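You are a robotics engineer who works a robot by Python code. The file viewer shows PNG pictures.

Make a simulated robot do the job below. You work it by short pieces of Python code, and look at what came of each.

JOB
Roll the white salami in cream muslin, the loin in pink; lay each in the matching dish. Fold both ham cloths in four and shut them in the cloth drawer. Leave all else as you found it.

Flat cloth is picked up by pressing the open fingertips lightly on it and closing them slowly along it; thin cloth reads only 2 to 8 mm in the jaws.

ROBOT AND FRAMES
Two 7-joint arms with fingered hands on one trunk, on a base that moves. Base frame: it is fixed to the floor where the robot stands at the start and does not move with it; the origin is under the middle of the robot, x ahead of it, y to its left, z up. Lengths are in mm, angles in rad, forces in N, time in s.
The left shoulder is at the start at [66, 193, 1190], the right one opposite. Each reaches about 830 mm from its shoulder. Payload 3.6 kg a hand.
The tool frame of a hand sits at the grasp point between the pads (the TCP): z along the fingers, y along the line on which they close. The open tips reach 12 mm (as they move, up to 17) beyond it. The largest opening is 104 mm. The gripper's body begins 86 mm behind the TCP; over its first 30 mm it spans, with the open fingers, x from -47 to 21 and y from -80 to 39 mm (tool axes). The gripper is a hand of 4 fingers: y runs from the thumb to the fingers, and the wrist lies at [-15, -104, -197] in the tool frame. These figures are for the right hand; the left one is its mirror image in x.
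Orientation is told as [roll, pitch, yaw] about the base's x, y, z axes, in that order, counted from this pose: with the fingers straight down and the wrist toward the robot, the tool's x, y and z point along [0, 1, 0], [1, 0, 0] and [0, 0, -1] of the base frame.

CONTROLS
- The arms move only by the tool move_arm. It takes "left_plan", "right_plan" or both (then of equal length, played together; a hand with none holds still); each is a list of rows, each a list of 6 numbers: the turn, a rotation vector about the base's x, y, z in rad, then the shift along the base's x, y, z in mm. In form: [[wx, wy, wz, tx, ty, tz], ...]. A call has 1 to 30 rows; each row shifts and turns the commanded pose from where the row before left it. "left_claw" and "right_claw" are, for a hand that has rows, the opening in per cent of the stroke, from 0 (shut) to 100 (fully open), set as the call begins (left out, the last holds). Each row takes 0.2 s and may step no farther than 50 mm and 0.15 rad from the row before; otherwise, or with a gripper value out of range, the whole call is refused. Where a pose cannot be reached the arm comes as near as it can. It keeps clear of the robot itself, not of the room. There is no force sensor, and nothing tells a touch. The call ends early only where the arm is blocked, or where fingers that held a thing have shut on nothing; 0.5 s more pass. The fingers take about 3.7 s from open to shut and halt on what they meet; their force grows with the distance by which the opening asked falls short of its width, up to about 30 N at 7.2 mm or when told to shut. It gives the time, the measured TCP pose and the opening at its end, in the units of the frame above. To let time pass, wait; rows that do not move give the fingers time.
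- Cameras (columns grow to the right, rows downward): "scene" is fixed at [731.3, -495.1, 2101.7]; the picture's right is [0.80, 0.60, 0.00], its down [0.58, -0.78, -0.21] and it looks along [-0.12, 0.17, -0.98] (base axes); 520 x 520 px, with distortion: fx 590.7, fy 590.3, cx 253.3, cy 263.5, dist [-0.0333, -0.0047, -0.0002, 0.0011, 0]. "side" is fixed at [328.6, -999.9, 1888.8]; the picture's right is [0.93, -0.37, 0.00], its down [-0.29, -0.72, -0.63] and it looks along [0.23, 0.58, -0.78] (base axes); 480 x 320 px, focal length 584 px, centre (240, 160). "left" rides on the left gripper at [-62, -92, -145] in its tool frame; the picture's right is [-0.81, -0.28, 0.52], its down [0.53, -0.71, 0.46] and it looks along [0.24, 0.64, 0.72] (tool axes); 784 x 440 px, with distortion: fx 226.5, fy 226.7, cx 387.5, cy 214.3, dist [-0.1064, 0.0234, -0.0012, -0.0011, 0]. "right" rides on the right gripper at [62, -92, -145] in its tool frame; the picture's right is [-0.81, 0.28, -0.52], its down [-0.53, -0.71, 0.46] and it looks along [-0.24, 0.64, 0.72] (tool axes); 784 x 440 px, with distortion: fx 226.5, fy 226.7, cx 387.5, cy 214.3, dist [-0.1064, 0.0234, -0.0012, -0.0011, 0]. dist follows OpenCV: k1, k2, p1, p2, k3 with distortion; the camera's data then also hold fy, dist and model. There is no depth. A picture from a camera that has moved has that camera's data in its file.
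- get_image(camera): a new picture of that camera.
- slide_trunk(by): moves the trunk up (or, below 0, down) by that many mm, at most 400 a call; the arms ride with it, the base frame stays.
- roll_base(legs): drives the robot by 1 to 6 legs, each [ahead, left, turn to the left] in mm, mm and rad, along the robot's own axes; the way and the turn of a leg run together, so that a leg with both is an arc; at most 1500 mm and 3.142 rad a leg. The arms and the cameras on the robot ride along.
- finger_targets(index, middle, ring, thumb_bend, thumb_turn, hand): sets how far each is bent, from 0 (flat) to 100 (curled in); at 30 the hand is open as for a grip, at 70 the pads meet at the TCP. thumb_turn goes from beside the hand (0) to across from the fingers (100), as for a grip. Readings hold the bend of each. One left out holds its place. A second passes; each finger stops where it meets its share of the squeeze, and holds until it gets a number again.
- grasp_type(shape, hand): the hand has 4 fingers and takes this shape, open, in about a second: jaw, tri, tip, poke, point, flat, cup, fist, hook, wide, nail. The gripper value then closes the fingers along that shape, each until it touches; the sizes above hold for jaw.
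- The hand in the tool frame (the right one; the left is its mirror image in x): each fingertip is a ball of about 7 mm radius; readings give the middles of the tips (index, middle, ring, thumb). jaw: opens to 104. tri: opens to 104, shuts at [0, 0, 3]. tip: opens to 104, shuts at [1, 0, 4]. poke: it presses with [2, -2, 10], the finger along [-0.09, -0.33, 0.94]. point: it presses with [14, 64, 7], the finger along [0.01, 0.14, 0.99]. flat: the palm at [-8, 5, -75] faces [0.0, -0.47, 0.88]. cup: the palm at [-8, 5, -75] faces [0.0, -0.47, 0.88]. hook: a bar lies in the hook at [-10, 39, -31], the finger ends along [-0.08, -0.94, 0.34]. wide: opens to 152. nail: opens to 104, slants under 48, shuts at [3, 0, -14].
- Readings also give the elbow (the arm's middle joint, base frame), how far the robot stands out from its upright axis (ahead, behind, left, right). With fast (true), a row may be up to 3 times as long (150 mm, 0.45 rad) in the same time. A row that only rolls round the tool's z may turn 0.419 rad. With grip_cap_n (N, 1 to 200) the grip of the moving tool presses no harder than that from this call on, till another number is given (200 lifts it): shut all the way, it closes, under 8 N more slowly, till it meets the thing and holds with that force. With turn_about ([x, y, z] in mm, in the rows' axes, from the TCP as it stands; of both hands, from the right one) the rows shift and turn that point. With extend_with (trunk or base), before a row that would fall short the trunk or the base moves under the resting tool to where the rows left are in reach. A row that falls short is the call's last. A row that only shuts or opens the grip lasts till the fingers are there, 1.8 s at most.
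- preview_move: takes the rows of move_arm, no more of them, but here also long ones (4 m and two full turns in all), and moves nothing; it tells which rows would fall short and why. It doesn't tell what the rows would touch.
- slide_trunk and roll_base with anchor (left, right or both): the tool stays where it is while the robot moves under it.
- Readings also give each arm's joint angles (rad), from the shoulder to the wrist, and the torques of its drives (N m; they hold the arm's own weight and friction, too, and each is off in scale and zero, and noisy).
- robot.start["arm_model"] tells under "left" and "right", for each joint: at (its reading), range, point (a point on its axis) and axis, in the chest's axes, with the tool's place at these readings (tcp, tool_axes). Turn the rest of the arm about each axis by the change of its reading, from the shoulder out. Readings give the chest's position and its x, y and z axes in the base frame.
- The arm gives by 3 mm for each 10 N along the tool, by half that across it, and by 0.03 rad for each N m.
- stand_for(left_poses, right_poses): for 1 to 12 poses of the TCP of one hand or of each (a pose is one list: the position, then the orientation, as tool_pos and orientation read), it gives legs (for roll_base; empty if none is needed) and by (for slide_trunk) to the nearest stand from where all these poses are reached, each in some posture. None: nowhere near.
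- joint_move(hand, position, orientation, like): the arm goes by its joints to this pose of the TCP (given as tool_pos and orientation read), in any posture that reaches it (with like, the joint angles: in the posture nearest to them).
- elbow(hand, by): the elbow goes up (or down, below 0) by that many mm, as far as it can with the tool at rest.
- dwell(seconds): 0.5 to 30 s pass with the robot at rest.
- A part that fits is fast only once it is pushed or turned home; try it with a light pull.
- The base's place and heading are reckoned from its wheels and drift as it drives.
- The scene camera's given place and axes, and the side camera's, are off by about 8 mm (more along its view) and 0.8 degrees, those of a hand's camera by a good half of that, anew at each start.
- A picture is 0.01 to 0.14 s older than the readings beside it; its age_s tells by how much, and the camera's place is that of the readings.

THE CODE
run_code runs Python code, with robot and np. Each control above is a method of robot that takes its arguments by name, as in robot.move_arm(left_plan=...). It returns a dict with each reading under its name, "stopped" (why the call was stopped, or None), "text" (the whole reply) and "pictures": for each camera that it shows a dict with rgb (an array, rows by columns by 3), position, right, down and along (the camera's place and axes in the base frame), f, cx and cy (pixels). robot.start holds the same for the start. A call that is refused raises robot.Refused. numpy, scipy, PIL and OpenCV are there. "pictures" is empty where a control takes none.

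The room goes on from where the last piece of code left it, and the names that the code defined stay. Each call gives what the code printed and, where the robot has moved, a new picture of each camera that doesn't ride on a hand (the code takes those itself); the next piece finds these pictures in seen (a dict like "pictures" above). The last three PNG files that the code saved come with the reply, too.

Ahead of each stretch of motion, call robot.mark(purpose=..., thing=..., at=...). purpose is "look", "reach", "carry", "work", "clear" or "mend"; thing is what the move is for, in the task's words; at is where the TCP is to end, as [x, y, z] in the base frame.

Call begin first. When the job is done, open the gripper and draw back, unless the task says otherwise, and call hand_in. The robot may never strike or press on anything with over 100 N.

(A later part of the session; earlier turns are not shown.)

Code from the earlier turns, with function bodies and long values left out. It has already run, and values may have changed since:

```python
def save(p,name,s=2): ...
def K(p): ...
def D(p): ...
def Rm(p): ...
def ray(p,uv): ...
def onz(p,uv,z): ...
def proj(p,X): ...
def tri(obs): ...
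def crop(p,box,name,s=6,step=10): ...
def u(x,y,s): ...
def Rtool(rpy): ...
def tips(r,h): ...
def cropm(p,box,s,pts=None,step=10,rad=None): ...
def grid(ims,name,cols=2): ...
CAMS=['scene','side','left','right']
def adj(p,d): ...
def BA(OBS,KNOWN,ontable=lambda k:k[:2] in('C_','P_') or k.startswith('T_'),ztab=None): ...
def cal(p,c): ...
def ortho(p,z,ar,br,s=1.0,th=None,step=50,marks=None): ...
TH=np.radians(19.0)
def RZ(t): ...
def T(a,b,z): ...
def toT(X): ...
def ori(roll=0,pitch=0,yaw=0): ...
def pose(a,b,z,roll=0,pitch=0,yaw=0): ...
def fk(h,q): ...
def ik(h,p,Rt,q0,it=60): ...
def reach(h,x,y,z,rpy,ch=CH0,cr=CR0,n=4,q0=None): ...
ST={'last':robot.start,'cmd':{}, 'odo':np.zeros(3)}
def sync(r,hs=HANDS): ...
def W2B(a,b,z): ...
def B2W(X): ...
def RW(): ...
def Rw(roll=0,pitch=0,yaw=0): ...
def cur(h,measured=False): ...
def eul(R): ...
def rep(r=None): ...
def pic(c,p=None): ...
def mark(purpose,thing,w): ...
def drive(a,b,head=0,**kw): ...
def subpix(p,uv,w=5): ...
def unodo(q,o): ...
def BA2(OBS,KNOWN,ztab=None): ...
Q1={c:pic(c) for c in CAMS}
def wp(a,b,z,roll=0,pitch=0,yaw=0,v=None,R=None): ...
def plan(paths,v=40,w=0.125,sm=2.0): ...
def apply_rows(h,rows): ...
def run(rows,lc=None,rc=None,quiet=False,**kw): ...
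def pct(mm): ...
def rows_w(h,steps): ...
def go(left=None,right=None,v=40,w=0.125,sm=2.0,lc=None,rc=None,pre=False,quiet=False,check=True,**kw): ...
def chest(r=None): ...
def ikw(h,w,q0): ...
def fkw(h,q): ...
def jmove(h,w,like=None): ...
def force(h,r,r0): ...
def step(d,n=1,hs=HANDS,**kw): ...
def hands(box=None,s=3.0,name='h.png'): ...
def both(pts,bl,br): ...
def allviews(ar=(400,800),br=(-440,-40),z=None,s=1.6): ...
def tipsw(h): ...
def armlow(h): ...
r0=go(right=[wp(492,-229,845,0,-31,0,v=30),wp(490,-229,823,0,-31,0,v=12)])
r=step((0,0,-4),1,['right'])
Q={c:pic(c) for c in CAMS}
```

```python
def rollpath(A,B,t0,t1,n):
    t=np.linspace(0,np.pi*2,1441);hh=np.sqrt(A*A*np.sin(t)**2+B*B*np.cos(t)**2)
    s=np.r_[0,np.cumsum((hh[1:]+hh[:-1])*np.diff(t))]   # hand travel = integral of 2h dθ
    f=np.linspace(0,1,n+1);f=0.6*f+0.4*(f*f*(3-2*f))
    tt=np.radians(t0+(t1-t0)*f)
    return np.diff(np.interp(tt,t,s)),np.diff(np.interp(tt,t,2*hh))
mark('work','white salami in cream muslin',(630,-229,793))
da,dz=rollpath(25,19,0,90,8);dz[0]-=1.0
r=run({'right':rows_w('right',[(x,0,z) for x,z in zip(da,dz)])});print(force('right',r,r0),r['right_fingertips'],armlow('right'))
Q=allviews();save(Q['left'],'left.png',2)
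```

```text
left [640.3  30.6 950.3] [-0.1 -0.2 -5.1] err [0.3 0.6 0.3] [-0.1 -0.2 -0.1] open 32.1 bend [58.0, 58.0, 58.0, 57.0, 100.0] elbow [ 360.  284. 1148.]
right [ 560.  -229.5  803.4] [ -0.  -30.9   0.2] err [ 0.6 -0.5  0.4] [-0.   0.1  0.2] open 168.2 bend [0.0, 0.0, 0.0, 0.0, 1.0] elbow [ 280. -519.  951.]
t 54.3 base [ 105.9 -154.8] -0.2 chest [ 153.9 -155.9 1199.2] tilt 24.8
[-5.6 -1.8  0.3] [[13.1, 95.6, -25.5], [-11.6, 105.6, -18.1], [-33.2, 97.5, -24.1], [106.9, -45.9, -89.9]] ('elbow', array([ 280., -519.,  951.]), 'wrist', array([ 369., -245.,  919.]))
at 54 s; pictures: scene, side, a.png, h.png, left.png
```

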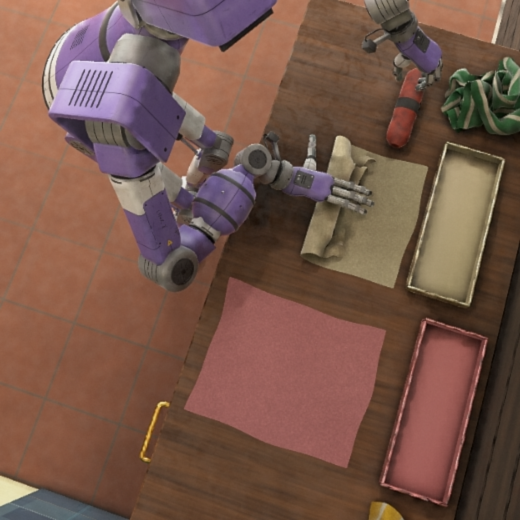

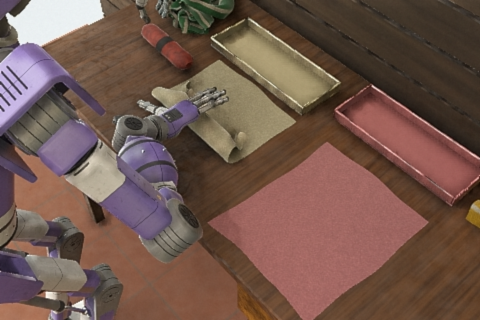

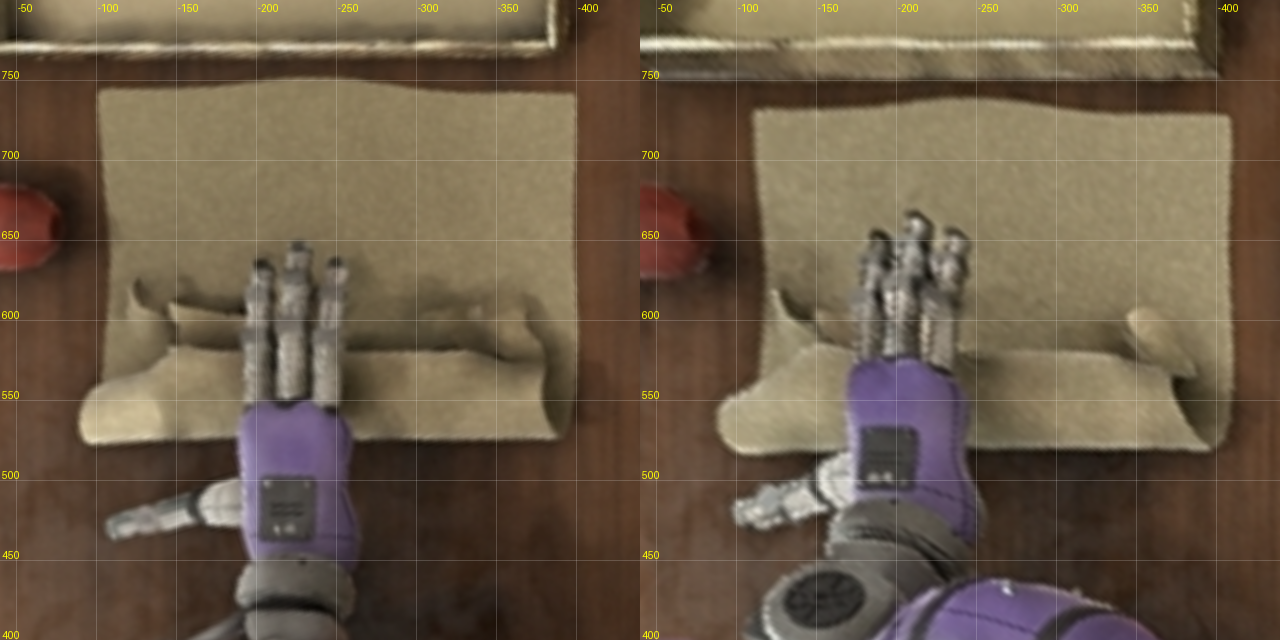

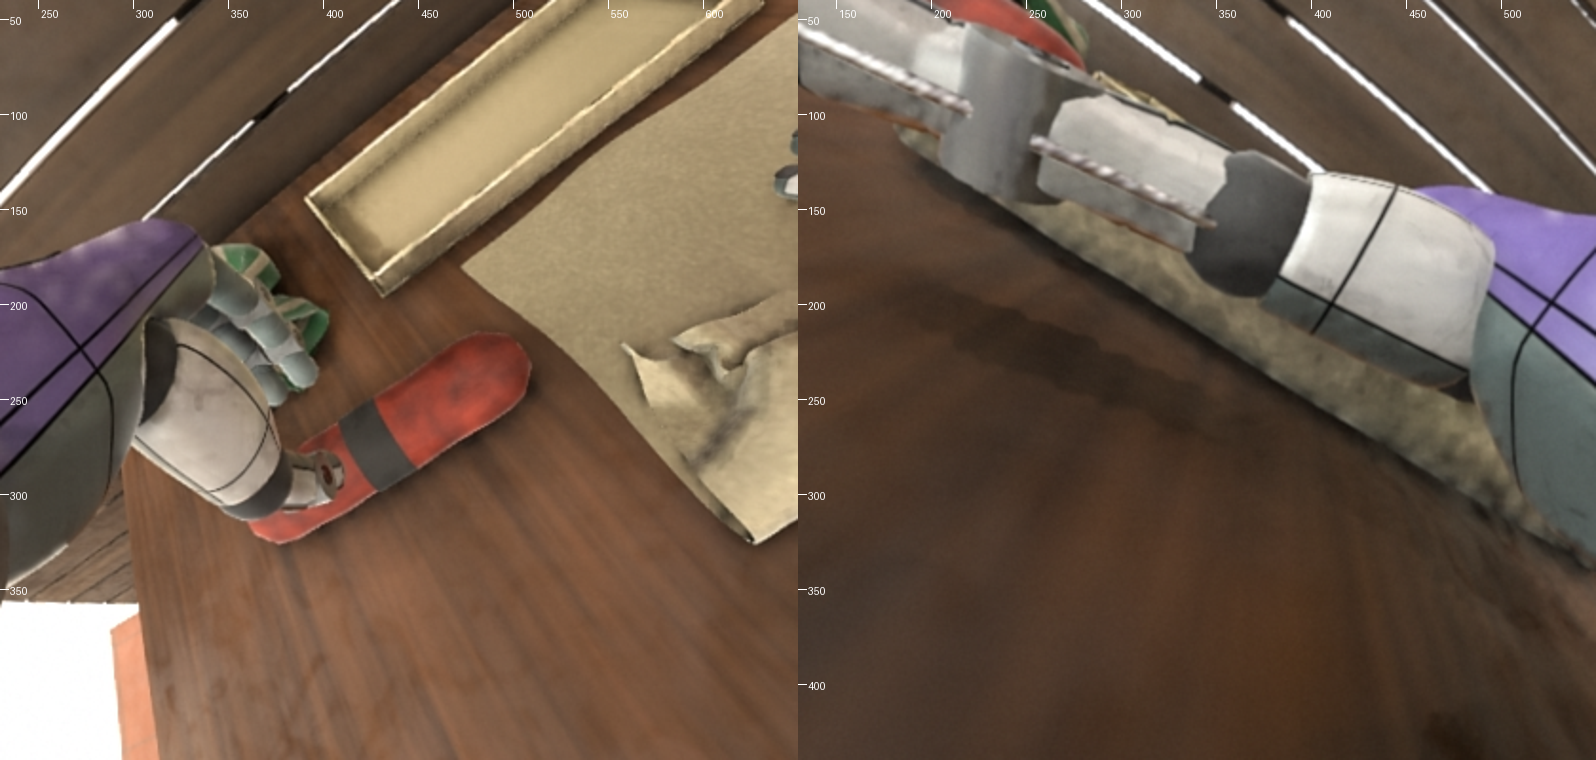

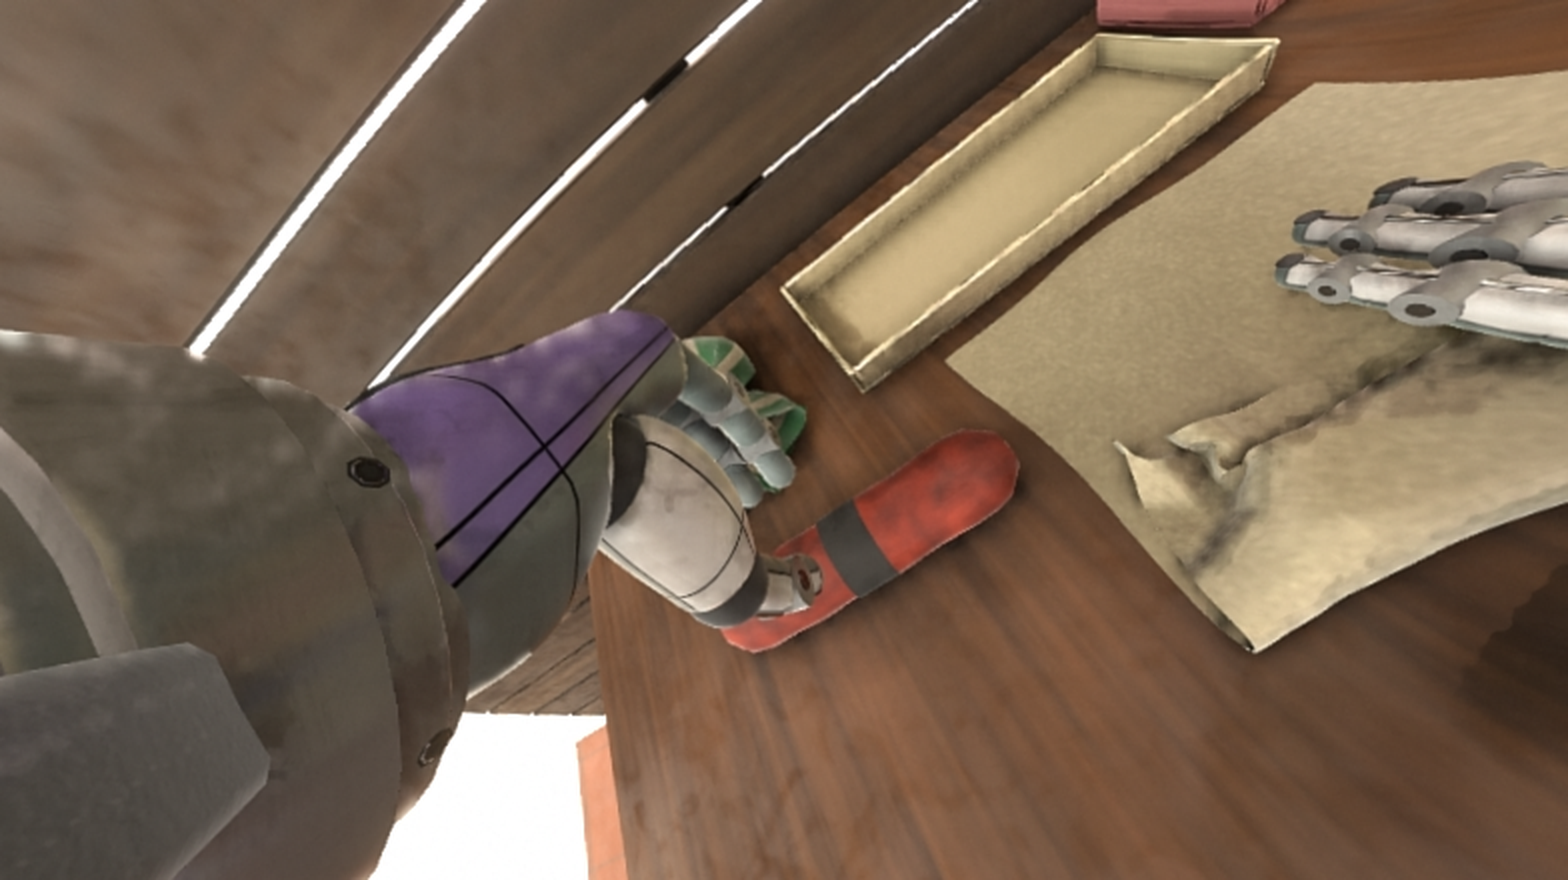

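```python
p,R=cur('right',True)
def onb(q,uv,b):
    o,d=ray(q,uv);o=toT(o);d=toT(d);return o+d*(b-o[1])/d[1]
for nm,uv,db in [('tip',(1292,271),12),('DIP',(1327,291),19),('PIP',(1415,310),21),('under',(1500,338),16),('under',(1560,346),16)]:
    print(nm,onb(Q['left'],u(*uv,2),p[1]+db)-p)
print(proj(Q['left'],[T(*x) for x in tipsw('right')])*2)
# salami outline in the earlier close pictures
grid([cropm(Q1['right'],(140,110,340,320),3.5,step=20),cropm(Q['left'],(330,180,540,350),3.5,step=20)],'a.png')
```

```text
tip [69.8 12.  69. ]
DIP [52.4 19.  73.6]
PIP [27.8 21.  80.1]
under [10.  16.  71.7]
under [ 1.5 16.  73.3]
[[1292.4  270.2]
 [1310.8  226.4]
 [1393.5  196.3]
 [1783.5  851.6]]
at 54 s; pictures: a.png
```

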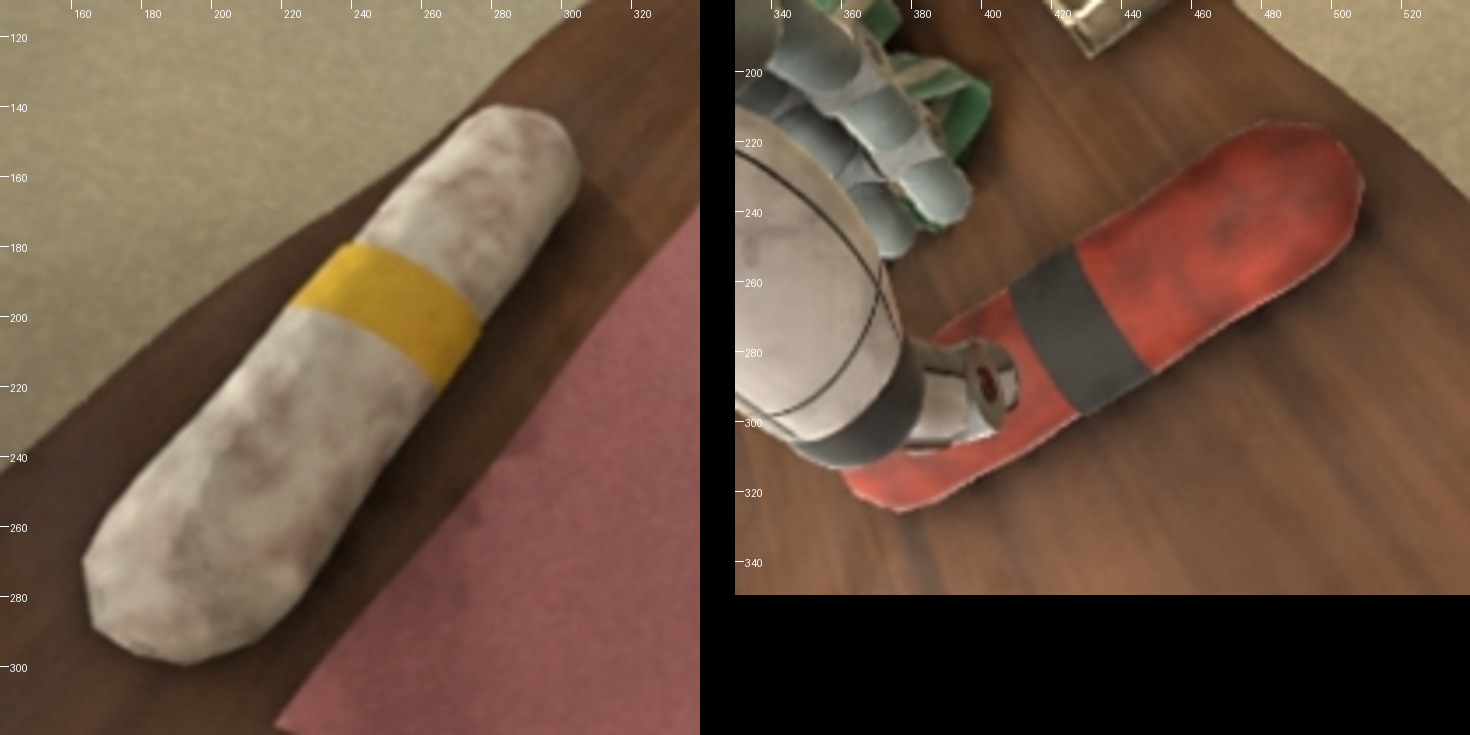

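```python
def stroke(ac,b,z0,A,B,t0,t1,n,arel=62):
    # waypoints of the TCP for a flat-hand stroke; ac = roll's centre at the start of the half turn
    t=np.linspace(0,np.pi*2,1441);hh=np.sqrt(A*A*np.sin(t)**2+B*B*np.cos(t)**2)
    s=np.r_[0,np.cumsum((hh[1:]+hh[:-1])*np.diff(t))];off=(A*A-B*B)*np.sin(t)*np.cos(t)/hh
    out=[]
    for th in np.radians(np.linspace(t0,t1,n+1)):
        S_,H_,O_=np.interp(th,t,s),np.interp(th,t,2*hh),np.interp(th,t,off)
        un=np.interp(arel-S_/2-O_,[-40,-10,0,10,28,52,62,72],[67,72,73,72,72,66.5,65,64])
        out.append((ac-arel+S_,b,z0+H_-2*B-(un-65)))
    return out
mark('mend','white salami in cream muslin',(491,-229,788))
S1=stroke(553,-229,788,25,19,0,180,12);print(np.array(S1))
r=go(right=[wp(495,-229,806,0,-31,0,v=30),wp(*S1[0],0,-31,0,v=9)],sm=1.5,quiet=True);print(force('right',r,r0))
mark('work','white salami in cream muslin',S1[-1])
r=go(right=[wp(*x,0,-31,0,v=11) for x in S1[1:7]],sm=1);print(force('right',r,r0),r['right_fingertips'],armlow('right'))
Q=allviews();save(Q['left'],'left.png',2)
```

```text
[[ 491.  -229.   788. ]
 [ 501.  -229.   787.7]
 [ 511.5 -229.   788.5]
 [ 522.7 -229.   790.2]
 [ 534.7 -229.   792. ]
 [ 547.4 -229.   793. ]
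 [ 560.4 -229.   793. ]
 [ 573.5 -229.   792.3]
 [ 586.1 -229.   790.3]
 [ 598.1 -229.   787.4]
 [ 609.4 -229.   784.2]
 [ 619.8 -229.   781. ]
 [ 629.9 -229.   780.7]]
[ 1.8 -1.7  5.5]
left [640.3  30.6 950.3] [-0.1 -0.2 -5.1] err [0.3 0.6 0.3] [-0.1 -0.2 -0.1] open 32.1 bend [58.0, 58.0, 58.0, 57.0, 100.0] elbow [ 360.  284. 1148.]
right [ 561.  -229.5  793.3] [ -0.  -30.9   0.2] err [ 0.6 -0.5  0.3] [-0.   0.1  0.2] open 168.2 bend [0.0, 0.0, 0.0, 0.0, 1.0] elbow [ 281. -518.  950.]
t 57.9 base [ 105.8 -154.9] -0.2 chest [ 153.9 -156.  1199.1] tilt 24.8
[-6.8 -3.1  1.5] [[12.3, 95.7, -25.6], [-11.3, 106.1, -19.7], [-32.6, 97.5, -23.7], [106.9, -45.9, -89.9]] ('elbow', array([ 280., -517.,  950.]), 'wrist', array([ 370., -245.,  909.]))
at 58 s; pictures: scene, side, a.png, h.png, left.png
```

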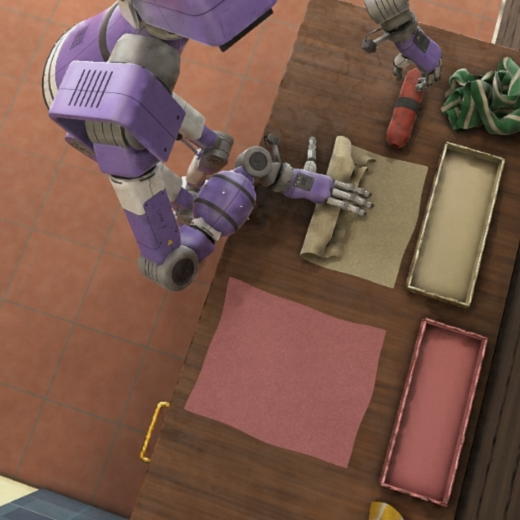

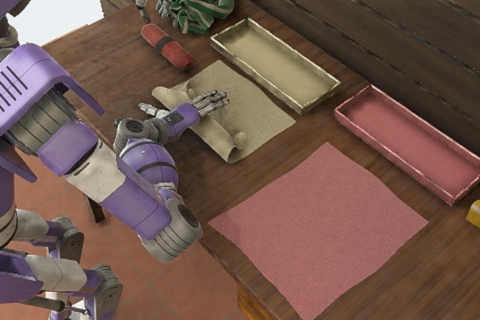

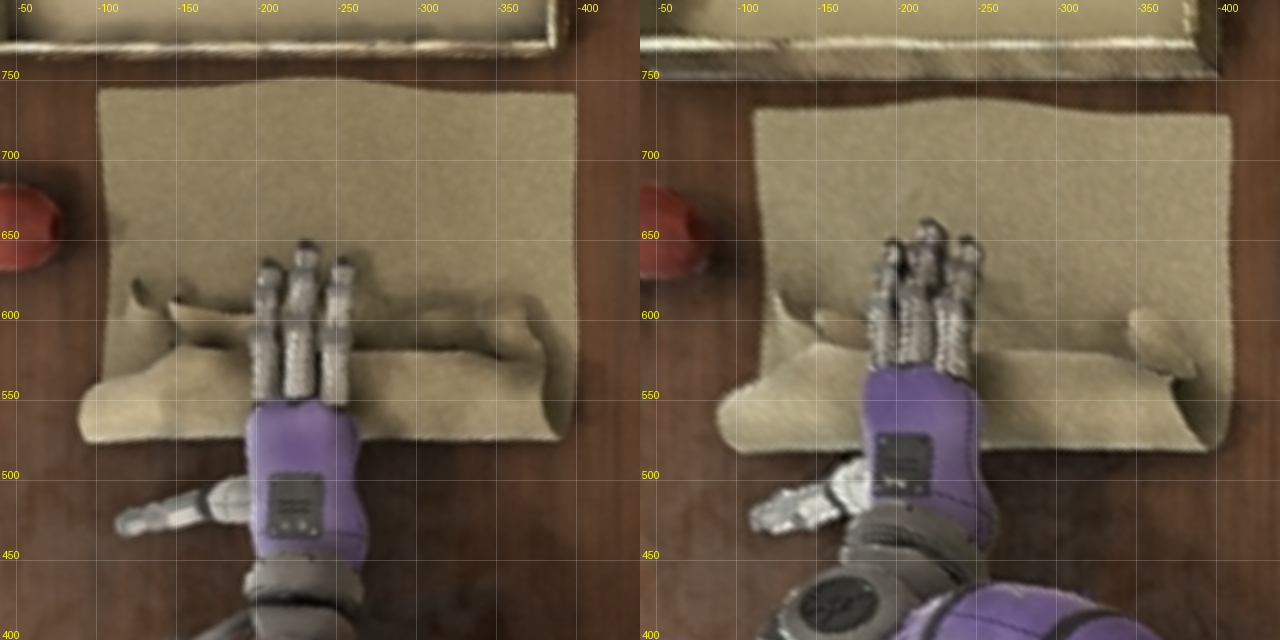

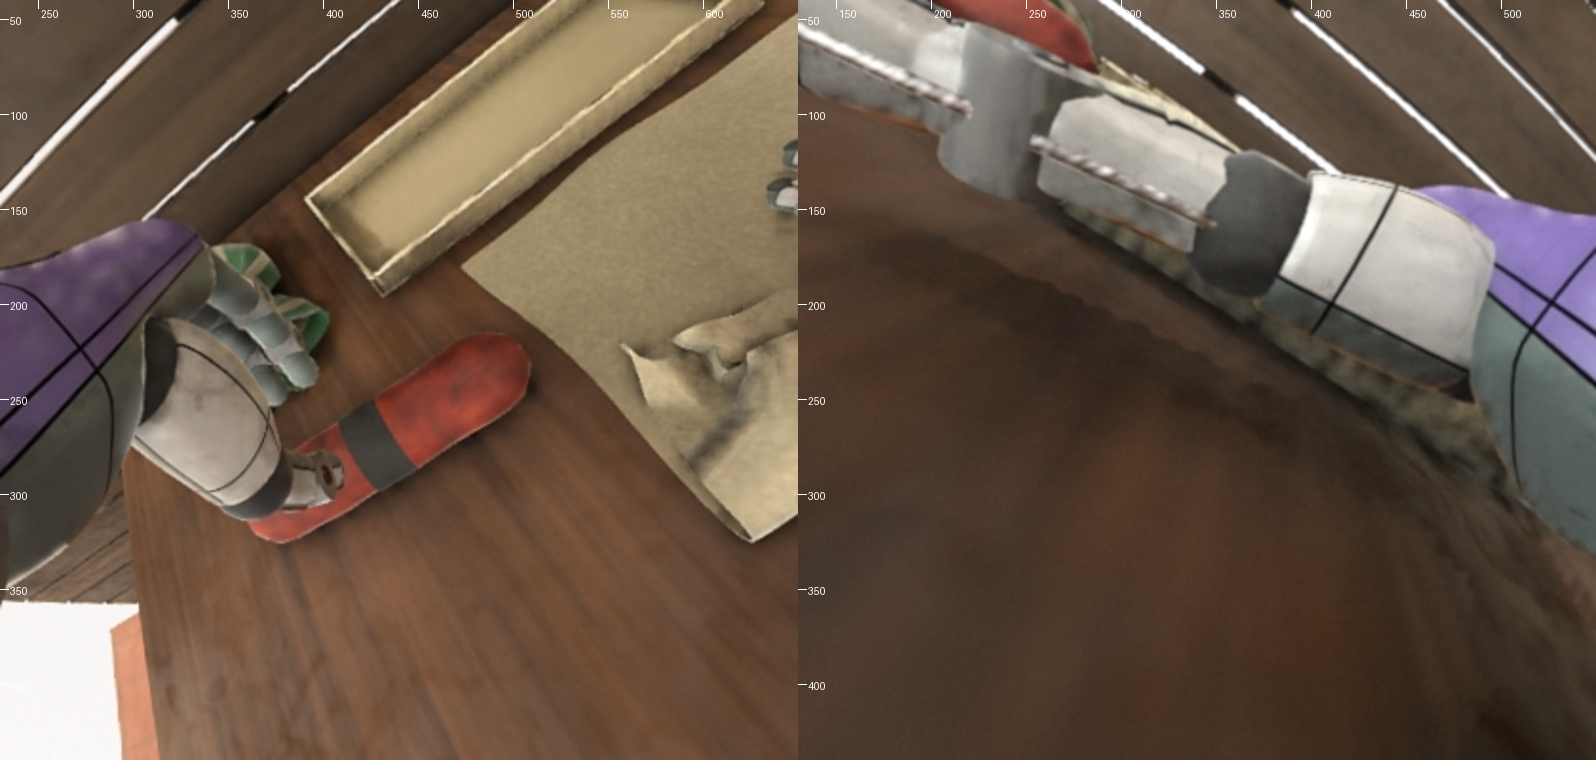

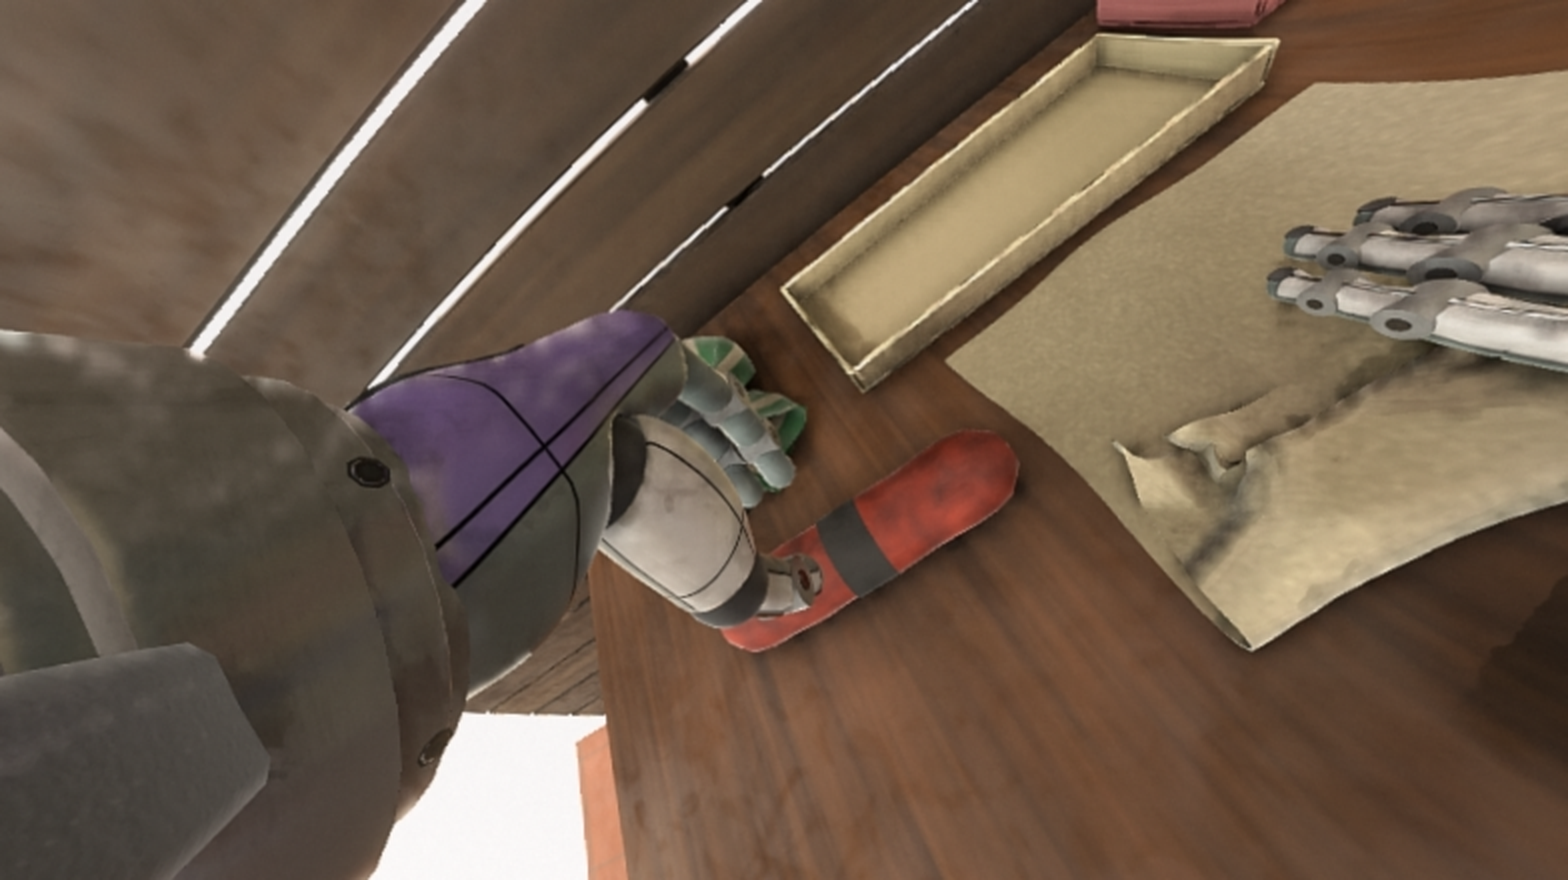

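```python
def tumble(ac,A,B,psi0=-52,th1=122,n=10,rho=7,zt=821):
    # path of the fingertip's centre that rolls an oval forward without slip
    th=0;psi=np.radians(psi0);x=0;out=[];N=600;dth=np.radians(th1)/N
    H=lambda t:np.sqrt(A*A*np.sin(t)**2+B*B*np.cos(t)**2)
    for i in range(N+1):
        be=psi-th;h=H(be);sx,sz=A*A*np.sin(be)/h,B*B*np.cos(be)/h
        px=sx*np.cos(th)+sz*np.sin(th)+rho*np.sin(psi);pz=-sx*np.sin(th)+sz*np.cos(th)+rho*np.cos(psi)
        if i%(N//n)==0: out.append((ac+x+px,zt+H(th)+pz,np.degrees(th),np.degrees(psi)))
        rc=(A*B)**2/h**3;psi+=dth*rc/(rc+rho);x+=H(th)*dth;th+=dth
    return np.array(out)
def tipwp(a,b,z,pitch=-4,v=None,tip=(0,59,4)):
    R=Rw(0,pitch,0);return (np.array([a,b,z])-R@np.array(tip,float),R,v)
TB=tumble(553,25,19);print(TB)
mark('mend','white salami in cream muslin',(468,-238,860))
r=go(right=[wp(555,-230,830,0,-28,0,v=25),wp(490,-238,890,0,-4,0)],quiet=True)
r=robot.grasp_type(shape='jaw',hand='right');ST['last']=r;rep(r);print(r['right_fingertips'])
pre=np.interp(TB[:,2],[0,30,60,122],[1,2.5,3.5,3.5])
Wp=[tipwp(TB[0,0]-8,-238,TB[0,1]+6,v=25)]+[tipwp(a,-238,z-p_,v=9) for (a,z,_,_),p_ in zip(TB,pre)]
go(right=Wp,pre=True)
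```

```text
[[526.  854.    0.  -52. ]
 [532.5 858.7  12.2 -43.2]
 [539.9 863.5  24.4 -34.4]
 [548.2 868.1  36.6 -25.8]
 [557.2 872.1  48.8 -17.2]
 [567.  875.2  61.   -8.8]
 [577.3 877.1  73.2  -0.4]
 [587.8 877.7  85.4   7.9]
 [598.4 877.   97.6  16.2]
 [608.7 874.8 109.8  24.4]
 [618.5 871.5 122.   32.7]]
left [640.3  30.6 950.3] [-0.1 -0.2 -5.1] err [0.3 0.6 0.3] [-0.1 -0.2 -0.1] open 32.1 bend [58.0, 58.0, 58.0, 57.0, 100.0] elbow [ 360.  284. 1149.]
right [ 489.9 -238.2  890.2] [-0.1 -4.1  0.3] err [-0.1 -0.2  0.2] [-0.1 -0.1  0.3] open 101.5 bend [29.0, 28.0, 26.0, 23.0, 92.0] elbow [ 322. -518.  974.]
t 60.8 base [ 105.8 -154.9] -0.2 chest [ 153.9 -156.  1199.2] tilt 24.8
[[6.2, 61.4, 1.3], [-11.1, 61.6, 2.3], [-28.0, 66.0, -2.1], [7.2, -60.4, 1.3]]
16 rows: every row is in reach
at 61 s; pictures: scene, side
```

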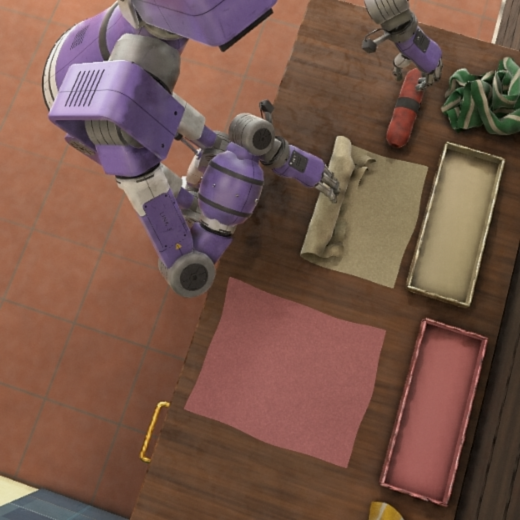

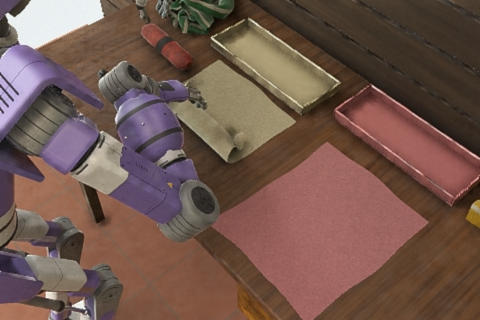

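```python
mark('work','white salami in cream muslin',Wp[-1][0])
r0=go(right=Wp[:1],quiet=True,sm=1.5)
r=go(right=Wp[1:7],sm=1.2);print(force('right',r,r0),tipsw('right'))
Q=allviews();save(Q['left'],'left.png',2)
```

```text
left [640.4  30.6 950.3] [-0.1 -0.2 -5.1] err [0.4 0.6 0.3] [-0.1 -0.2 -0.1] open 32.1 bend [58.0, 58.0, 58.0, 57.0, 100.0] elbow [ 360.  284. 1149.]
right [ 508.1 -237.6  871.5] [-0.1 -4.1  0.3] err [ 0.2  0.4 -0.1] [-0.1 -0.1  0.3] open 96.1 bend [30.0, 29.0, 30.0, 34.0, 97.0] elbow [ 320. -520.  974.]
t 64.5 base [ 105.9 -154.8] -0.2 chest [ 154.  -156.  1199.3] tilt 24.8
[-1.1  0.4 -0.7] [[ 566.9 -231.8  873.2]
 [ 569.5 -248.8  872.1]
 [ 567.9 -264.   875. ]
 [ 450.5 -238.1  865.4]]
at 66 s; pictures: scene, side, a.png, h.png, left.png
```

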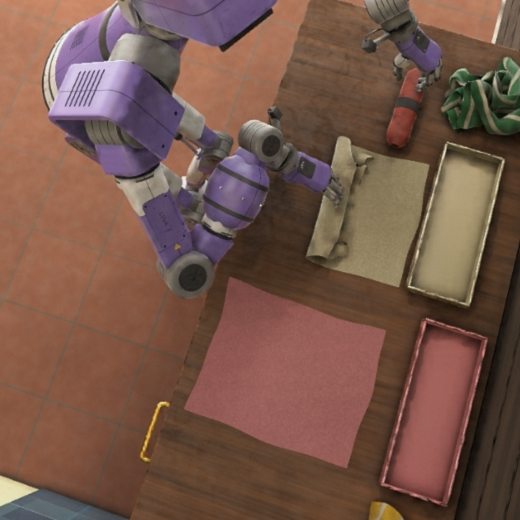

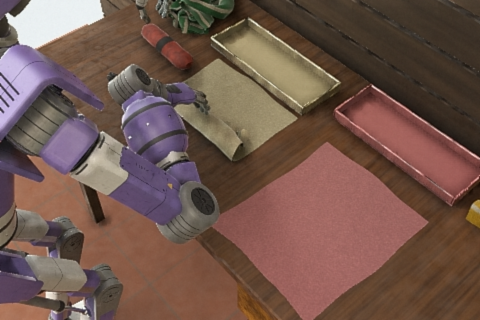

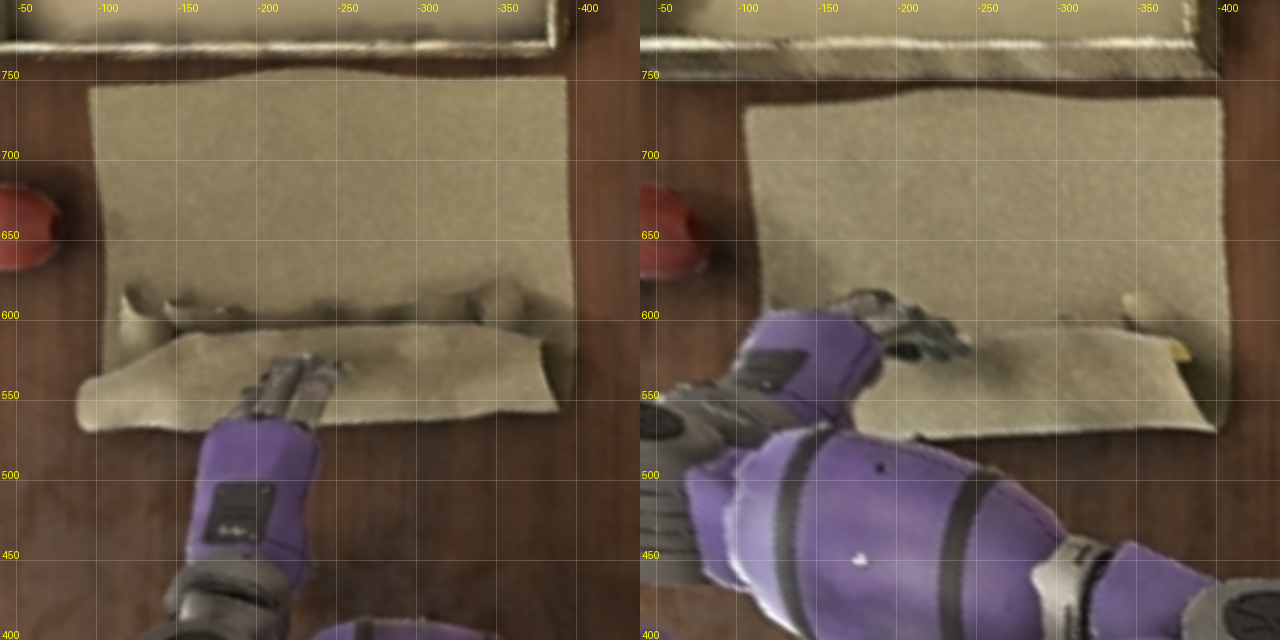

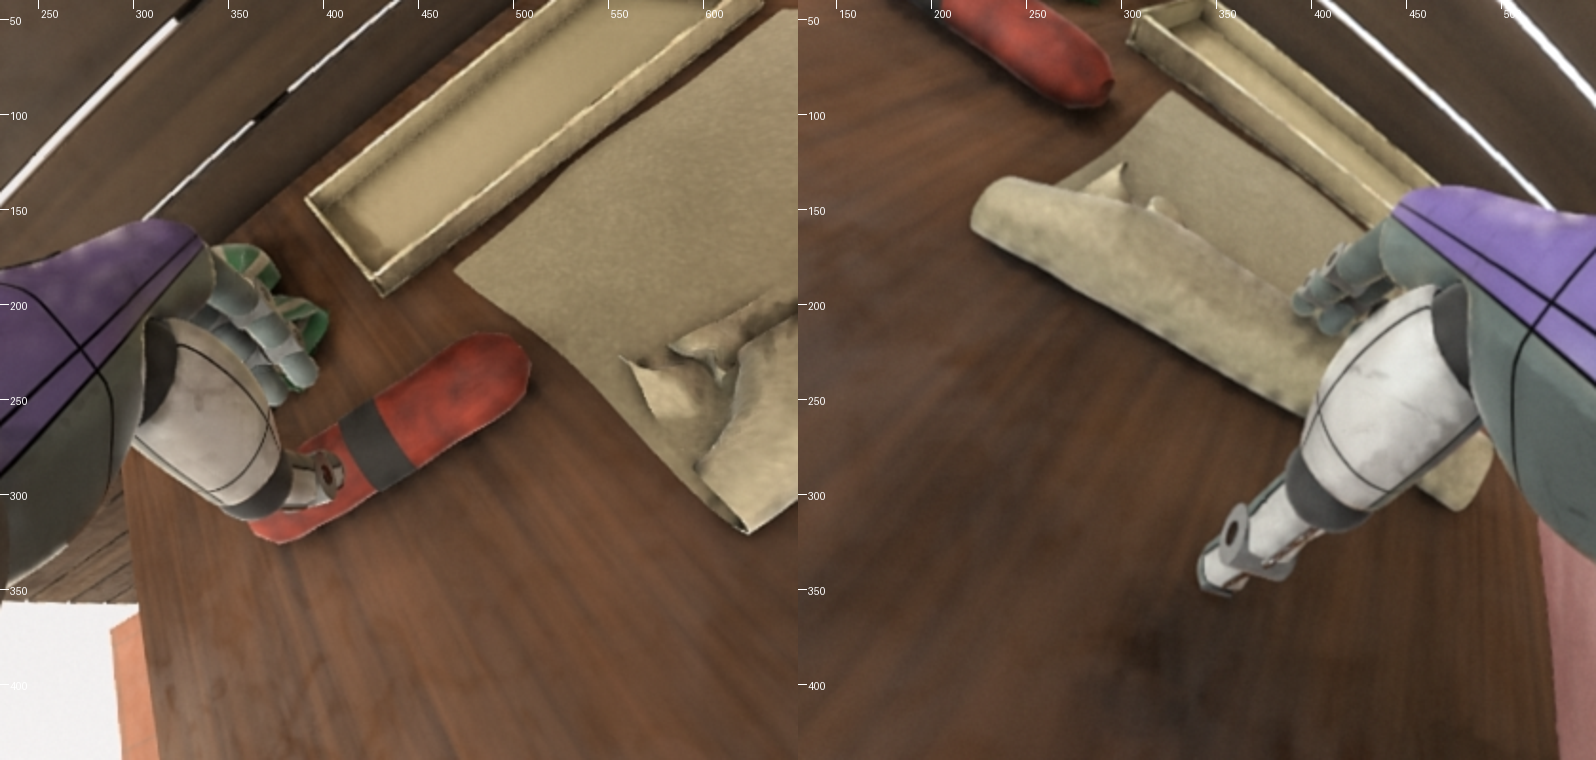

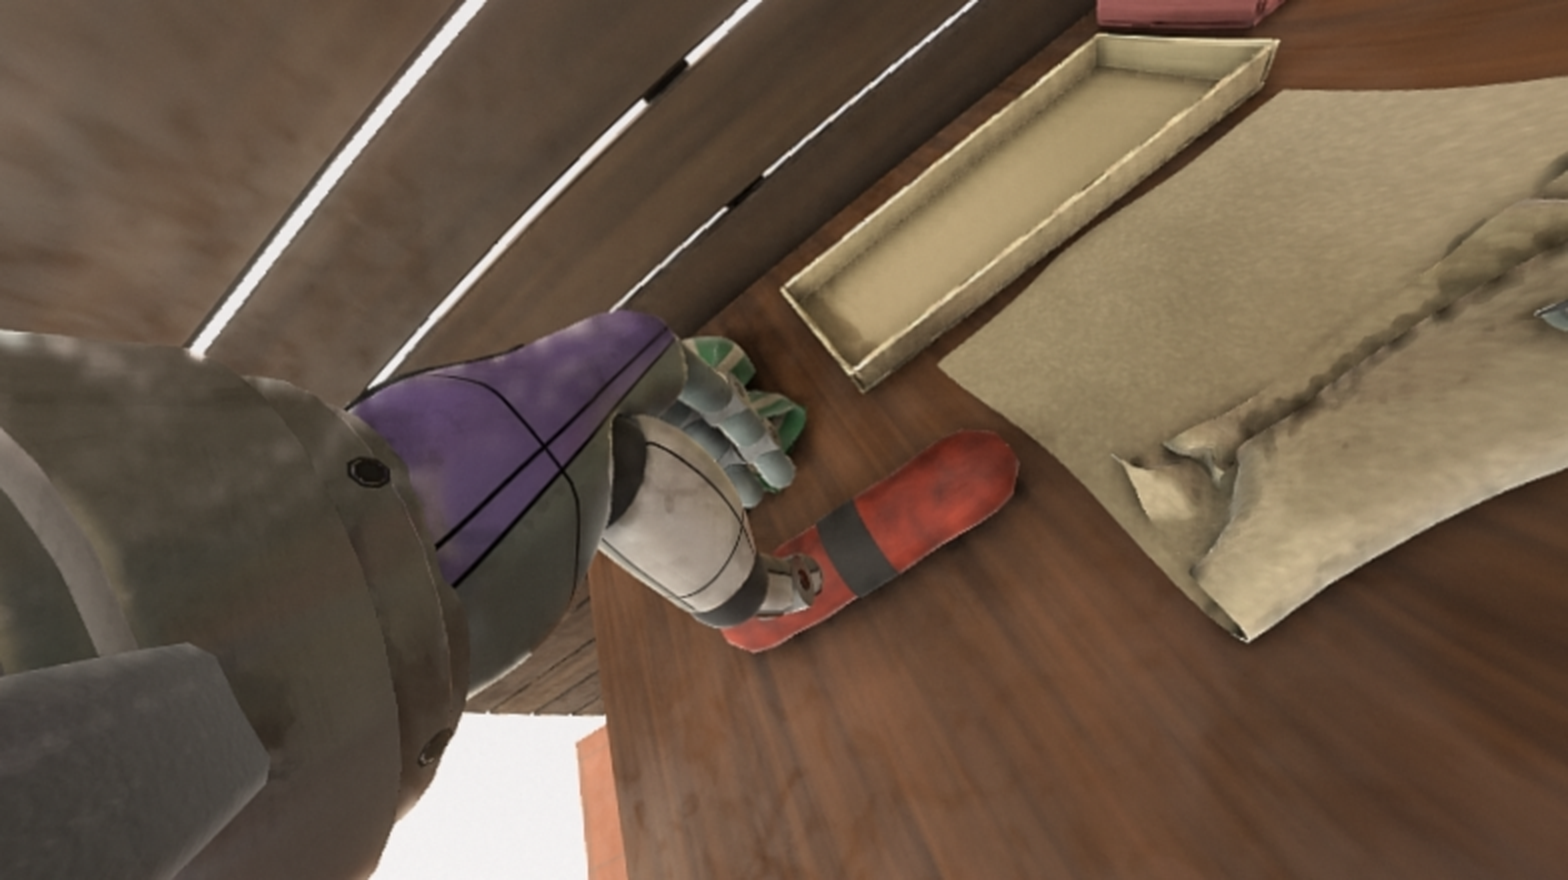

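```python
rep()
Q={c:pic(c) for c in CAMS}
cropm(Q['side'],(140,70,280,180),10).save('a.png')
cropm(Q['right'],(200,100,520,370),4.5,tipsw('right') @ RZ(TH).T,step=20,rad=7).save('b.png')
cropm(Q['scene'],(290,120,400,280),7).save('c.png')
```

```text
left [640.4  30.6 950.3] [-0.1 -0.2 -5.1] err [0.4 0.6 0.3] [-0.1 -0.2 -0.1] open 32.1 bend [58.0, 58.0, 58.0, 57.0, 100.0] elbow [ 360.  284. 1149.]
right [ 508.1 -237.6  871.5] [-0.1 -4.1  0.3] err [ 0.2  0.4 -0.1] [-0.1 -0.1  0.3] open 96.1 bend [30.0, 29.0, 30.0, 34.0, 97.0] elbow [ 320. -520.  974.]
t 64.5 base [ 105.9 -154.8] -0.2 chest [ 154.  -156.  1199.3] tilt 24.8
at 69 s; pictures: a.png, b.png, c.png
```

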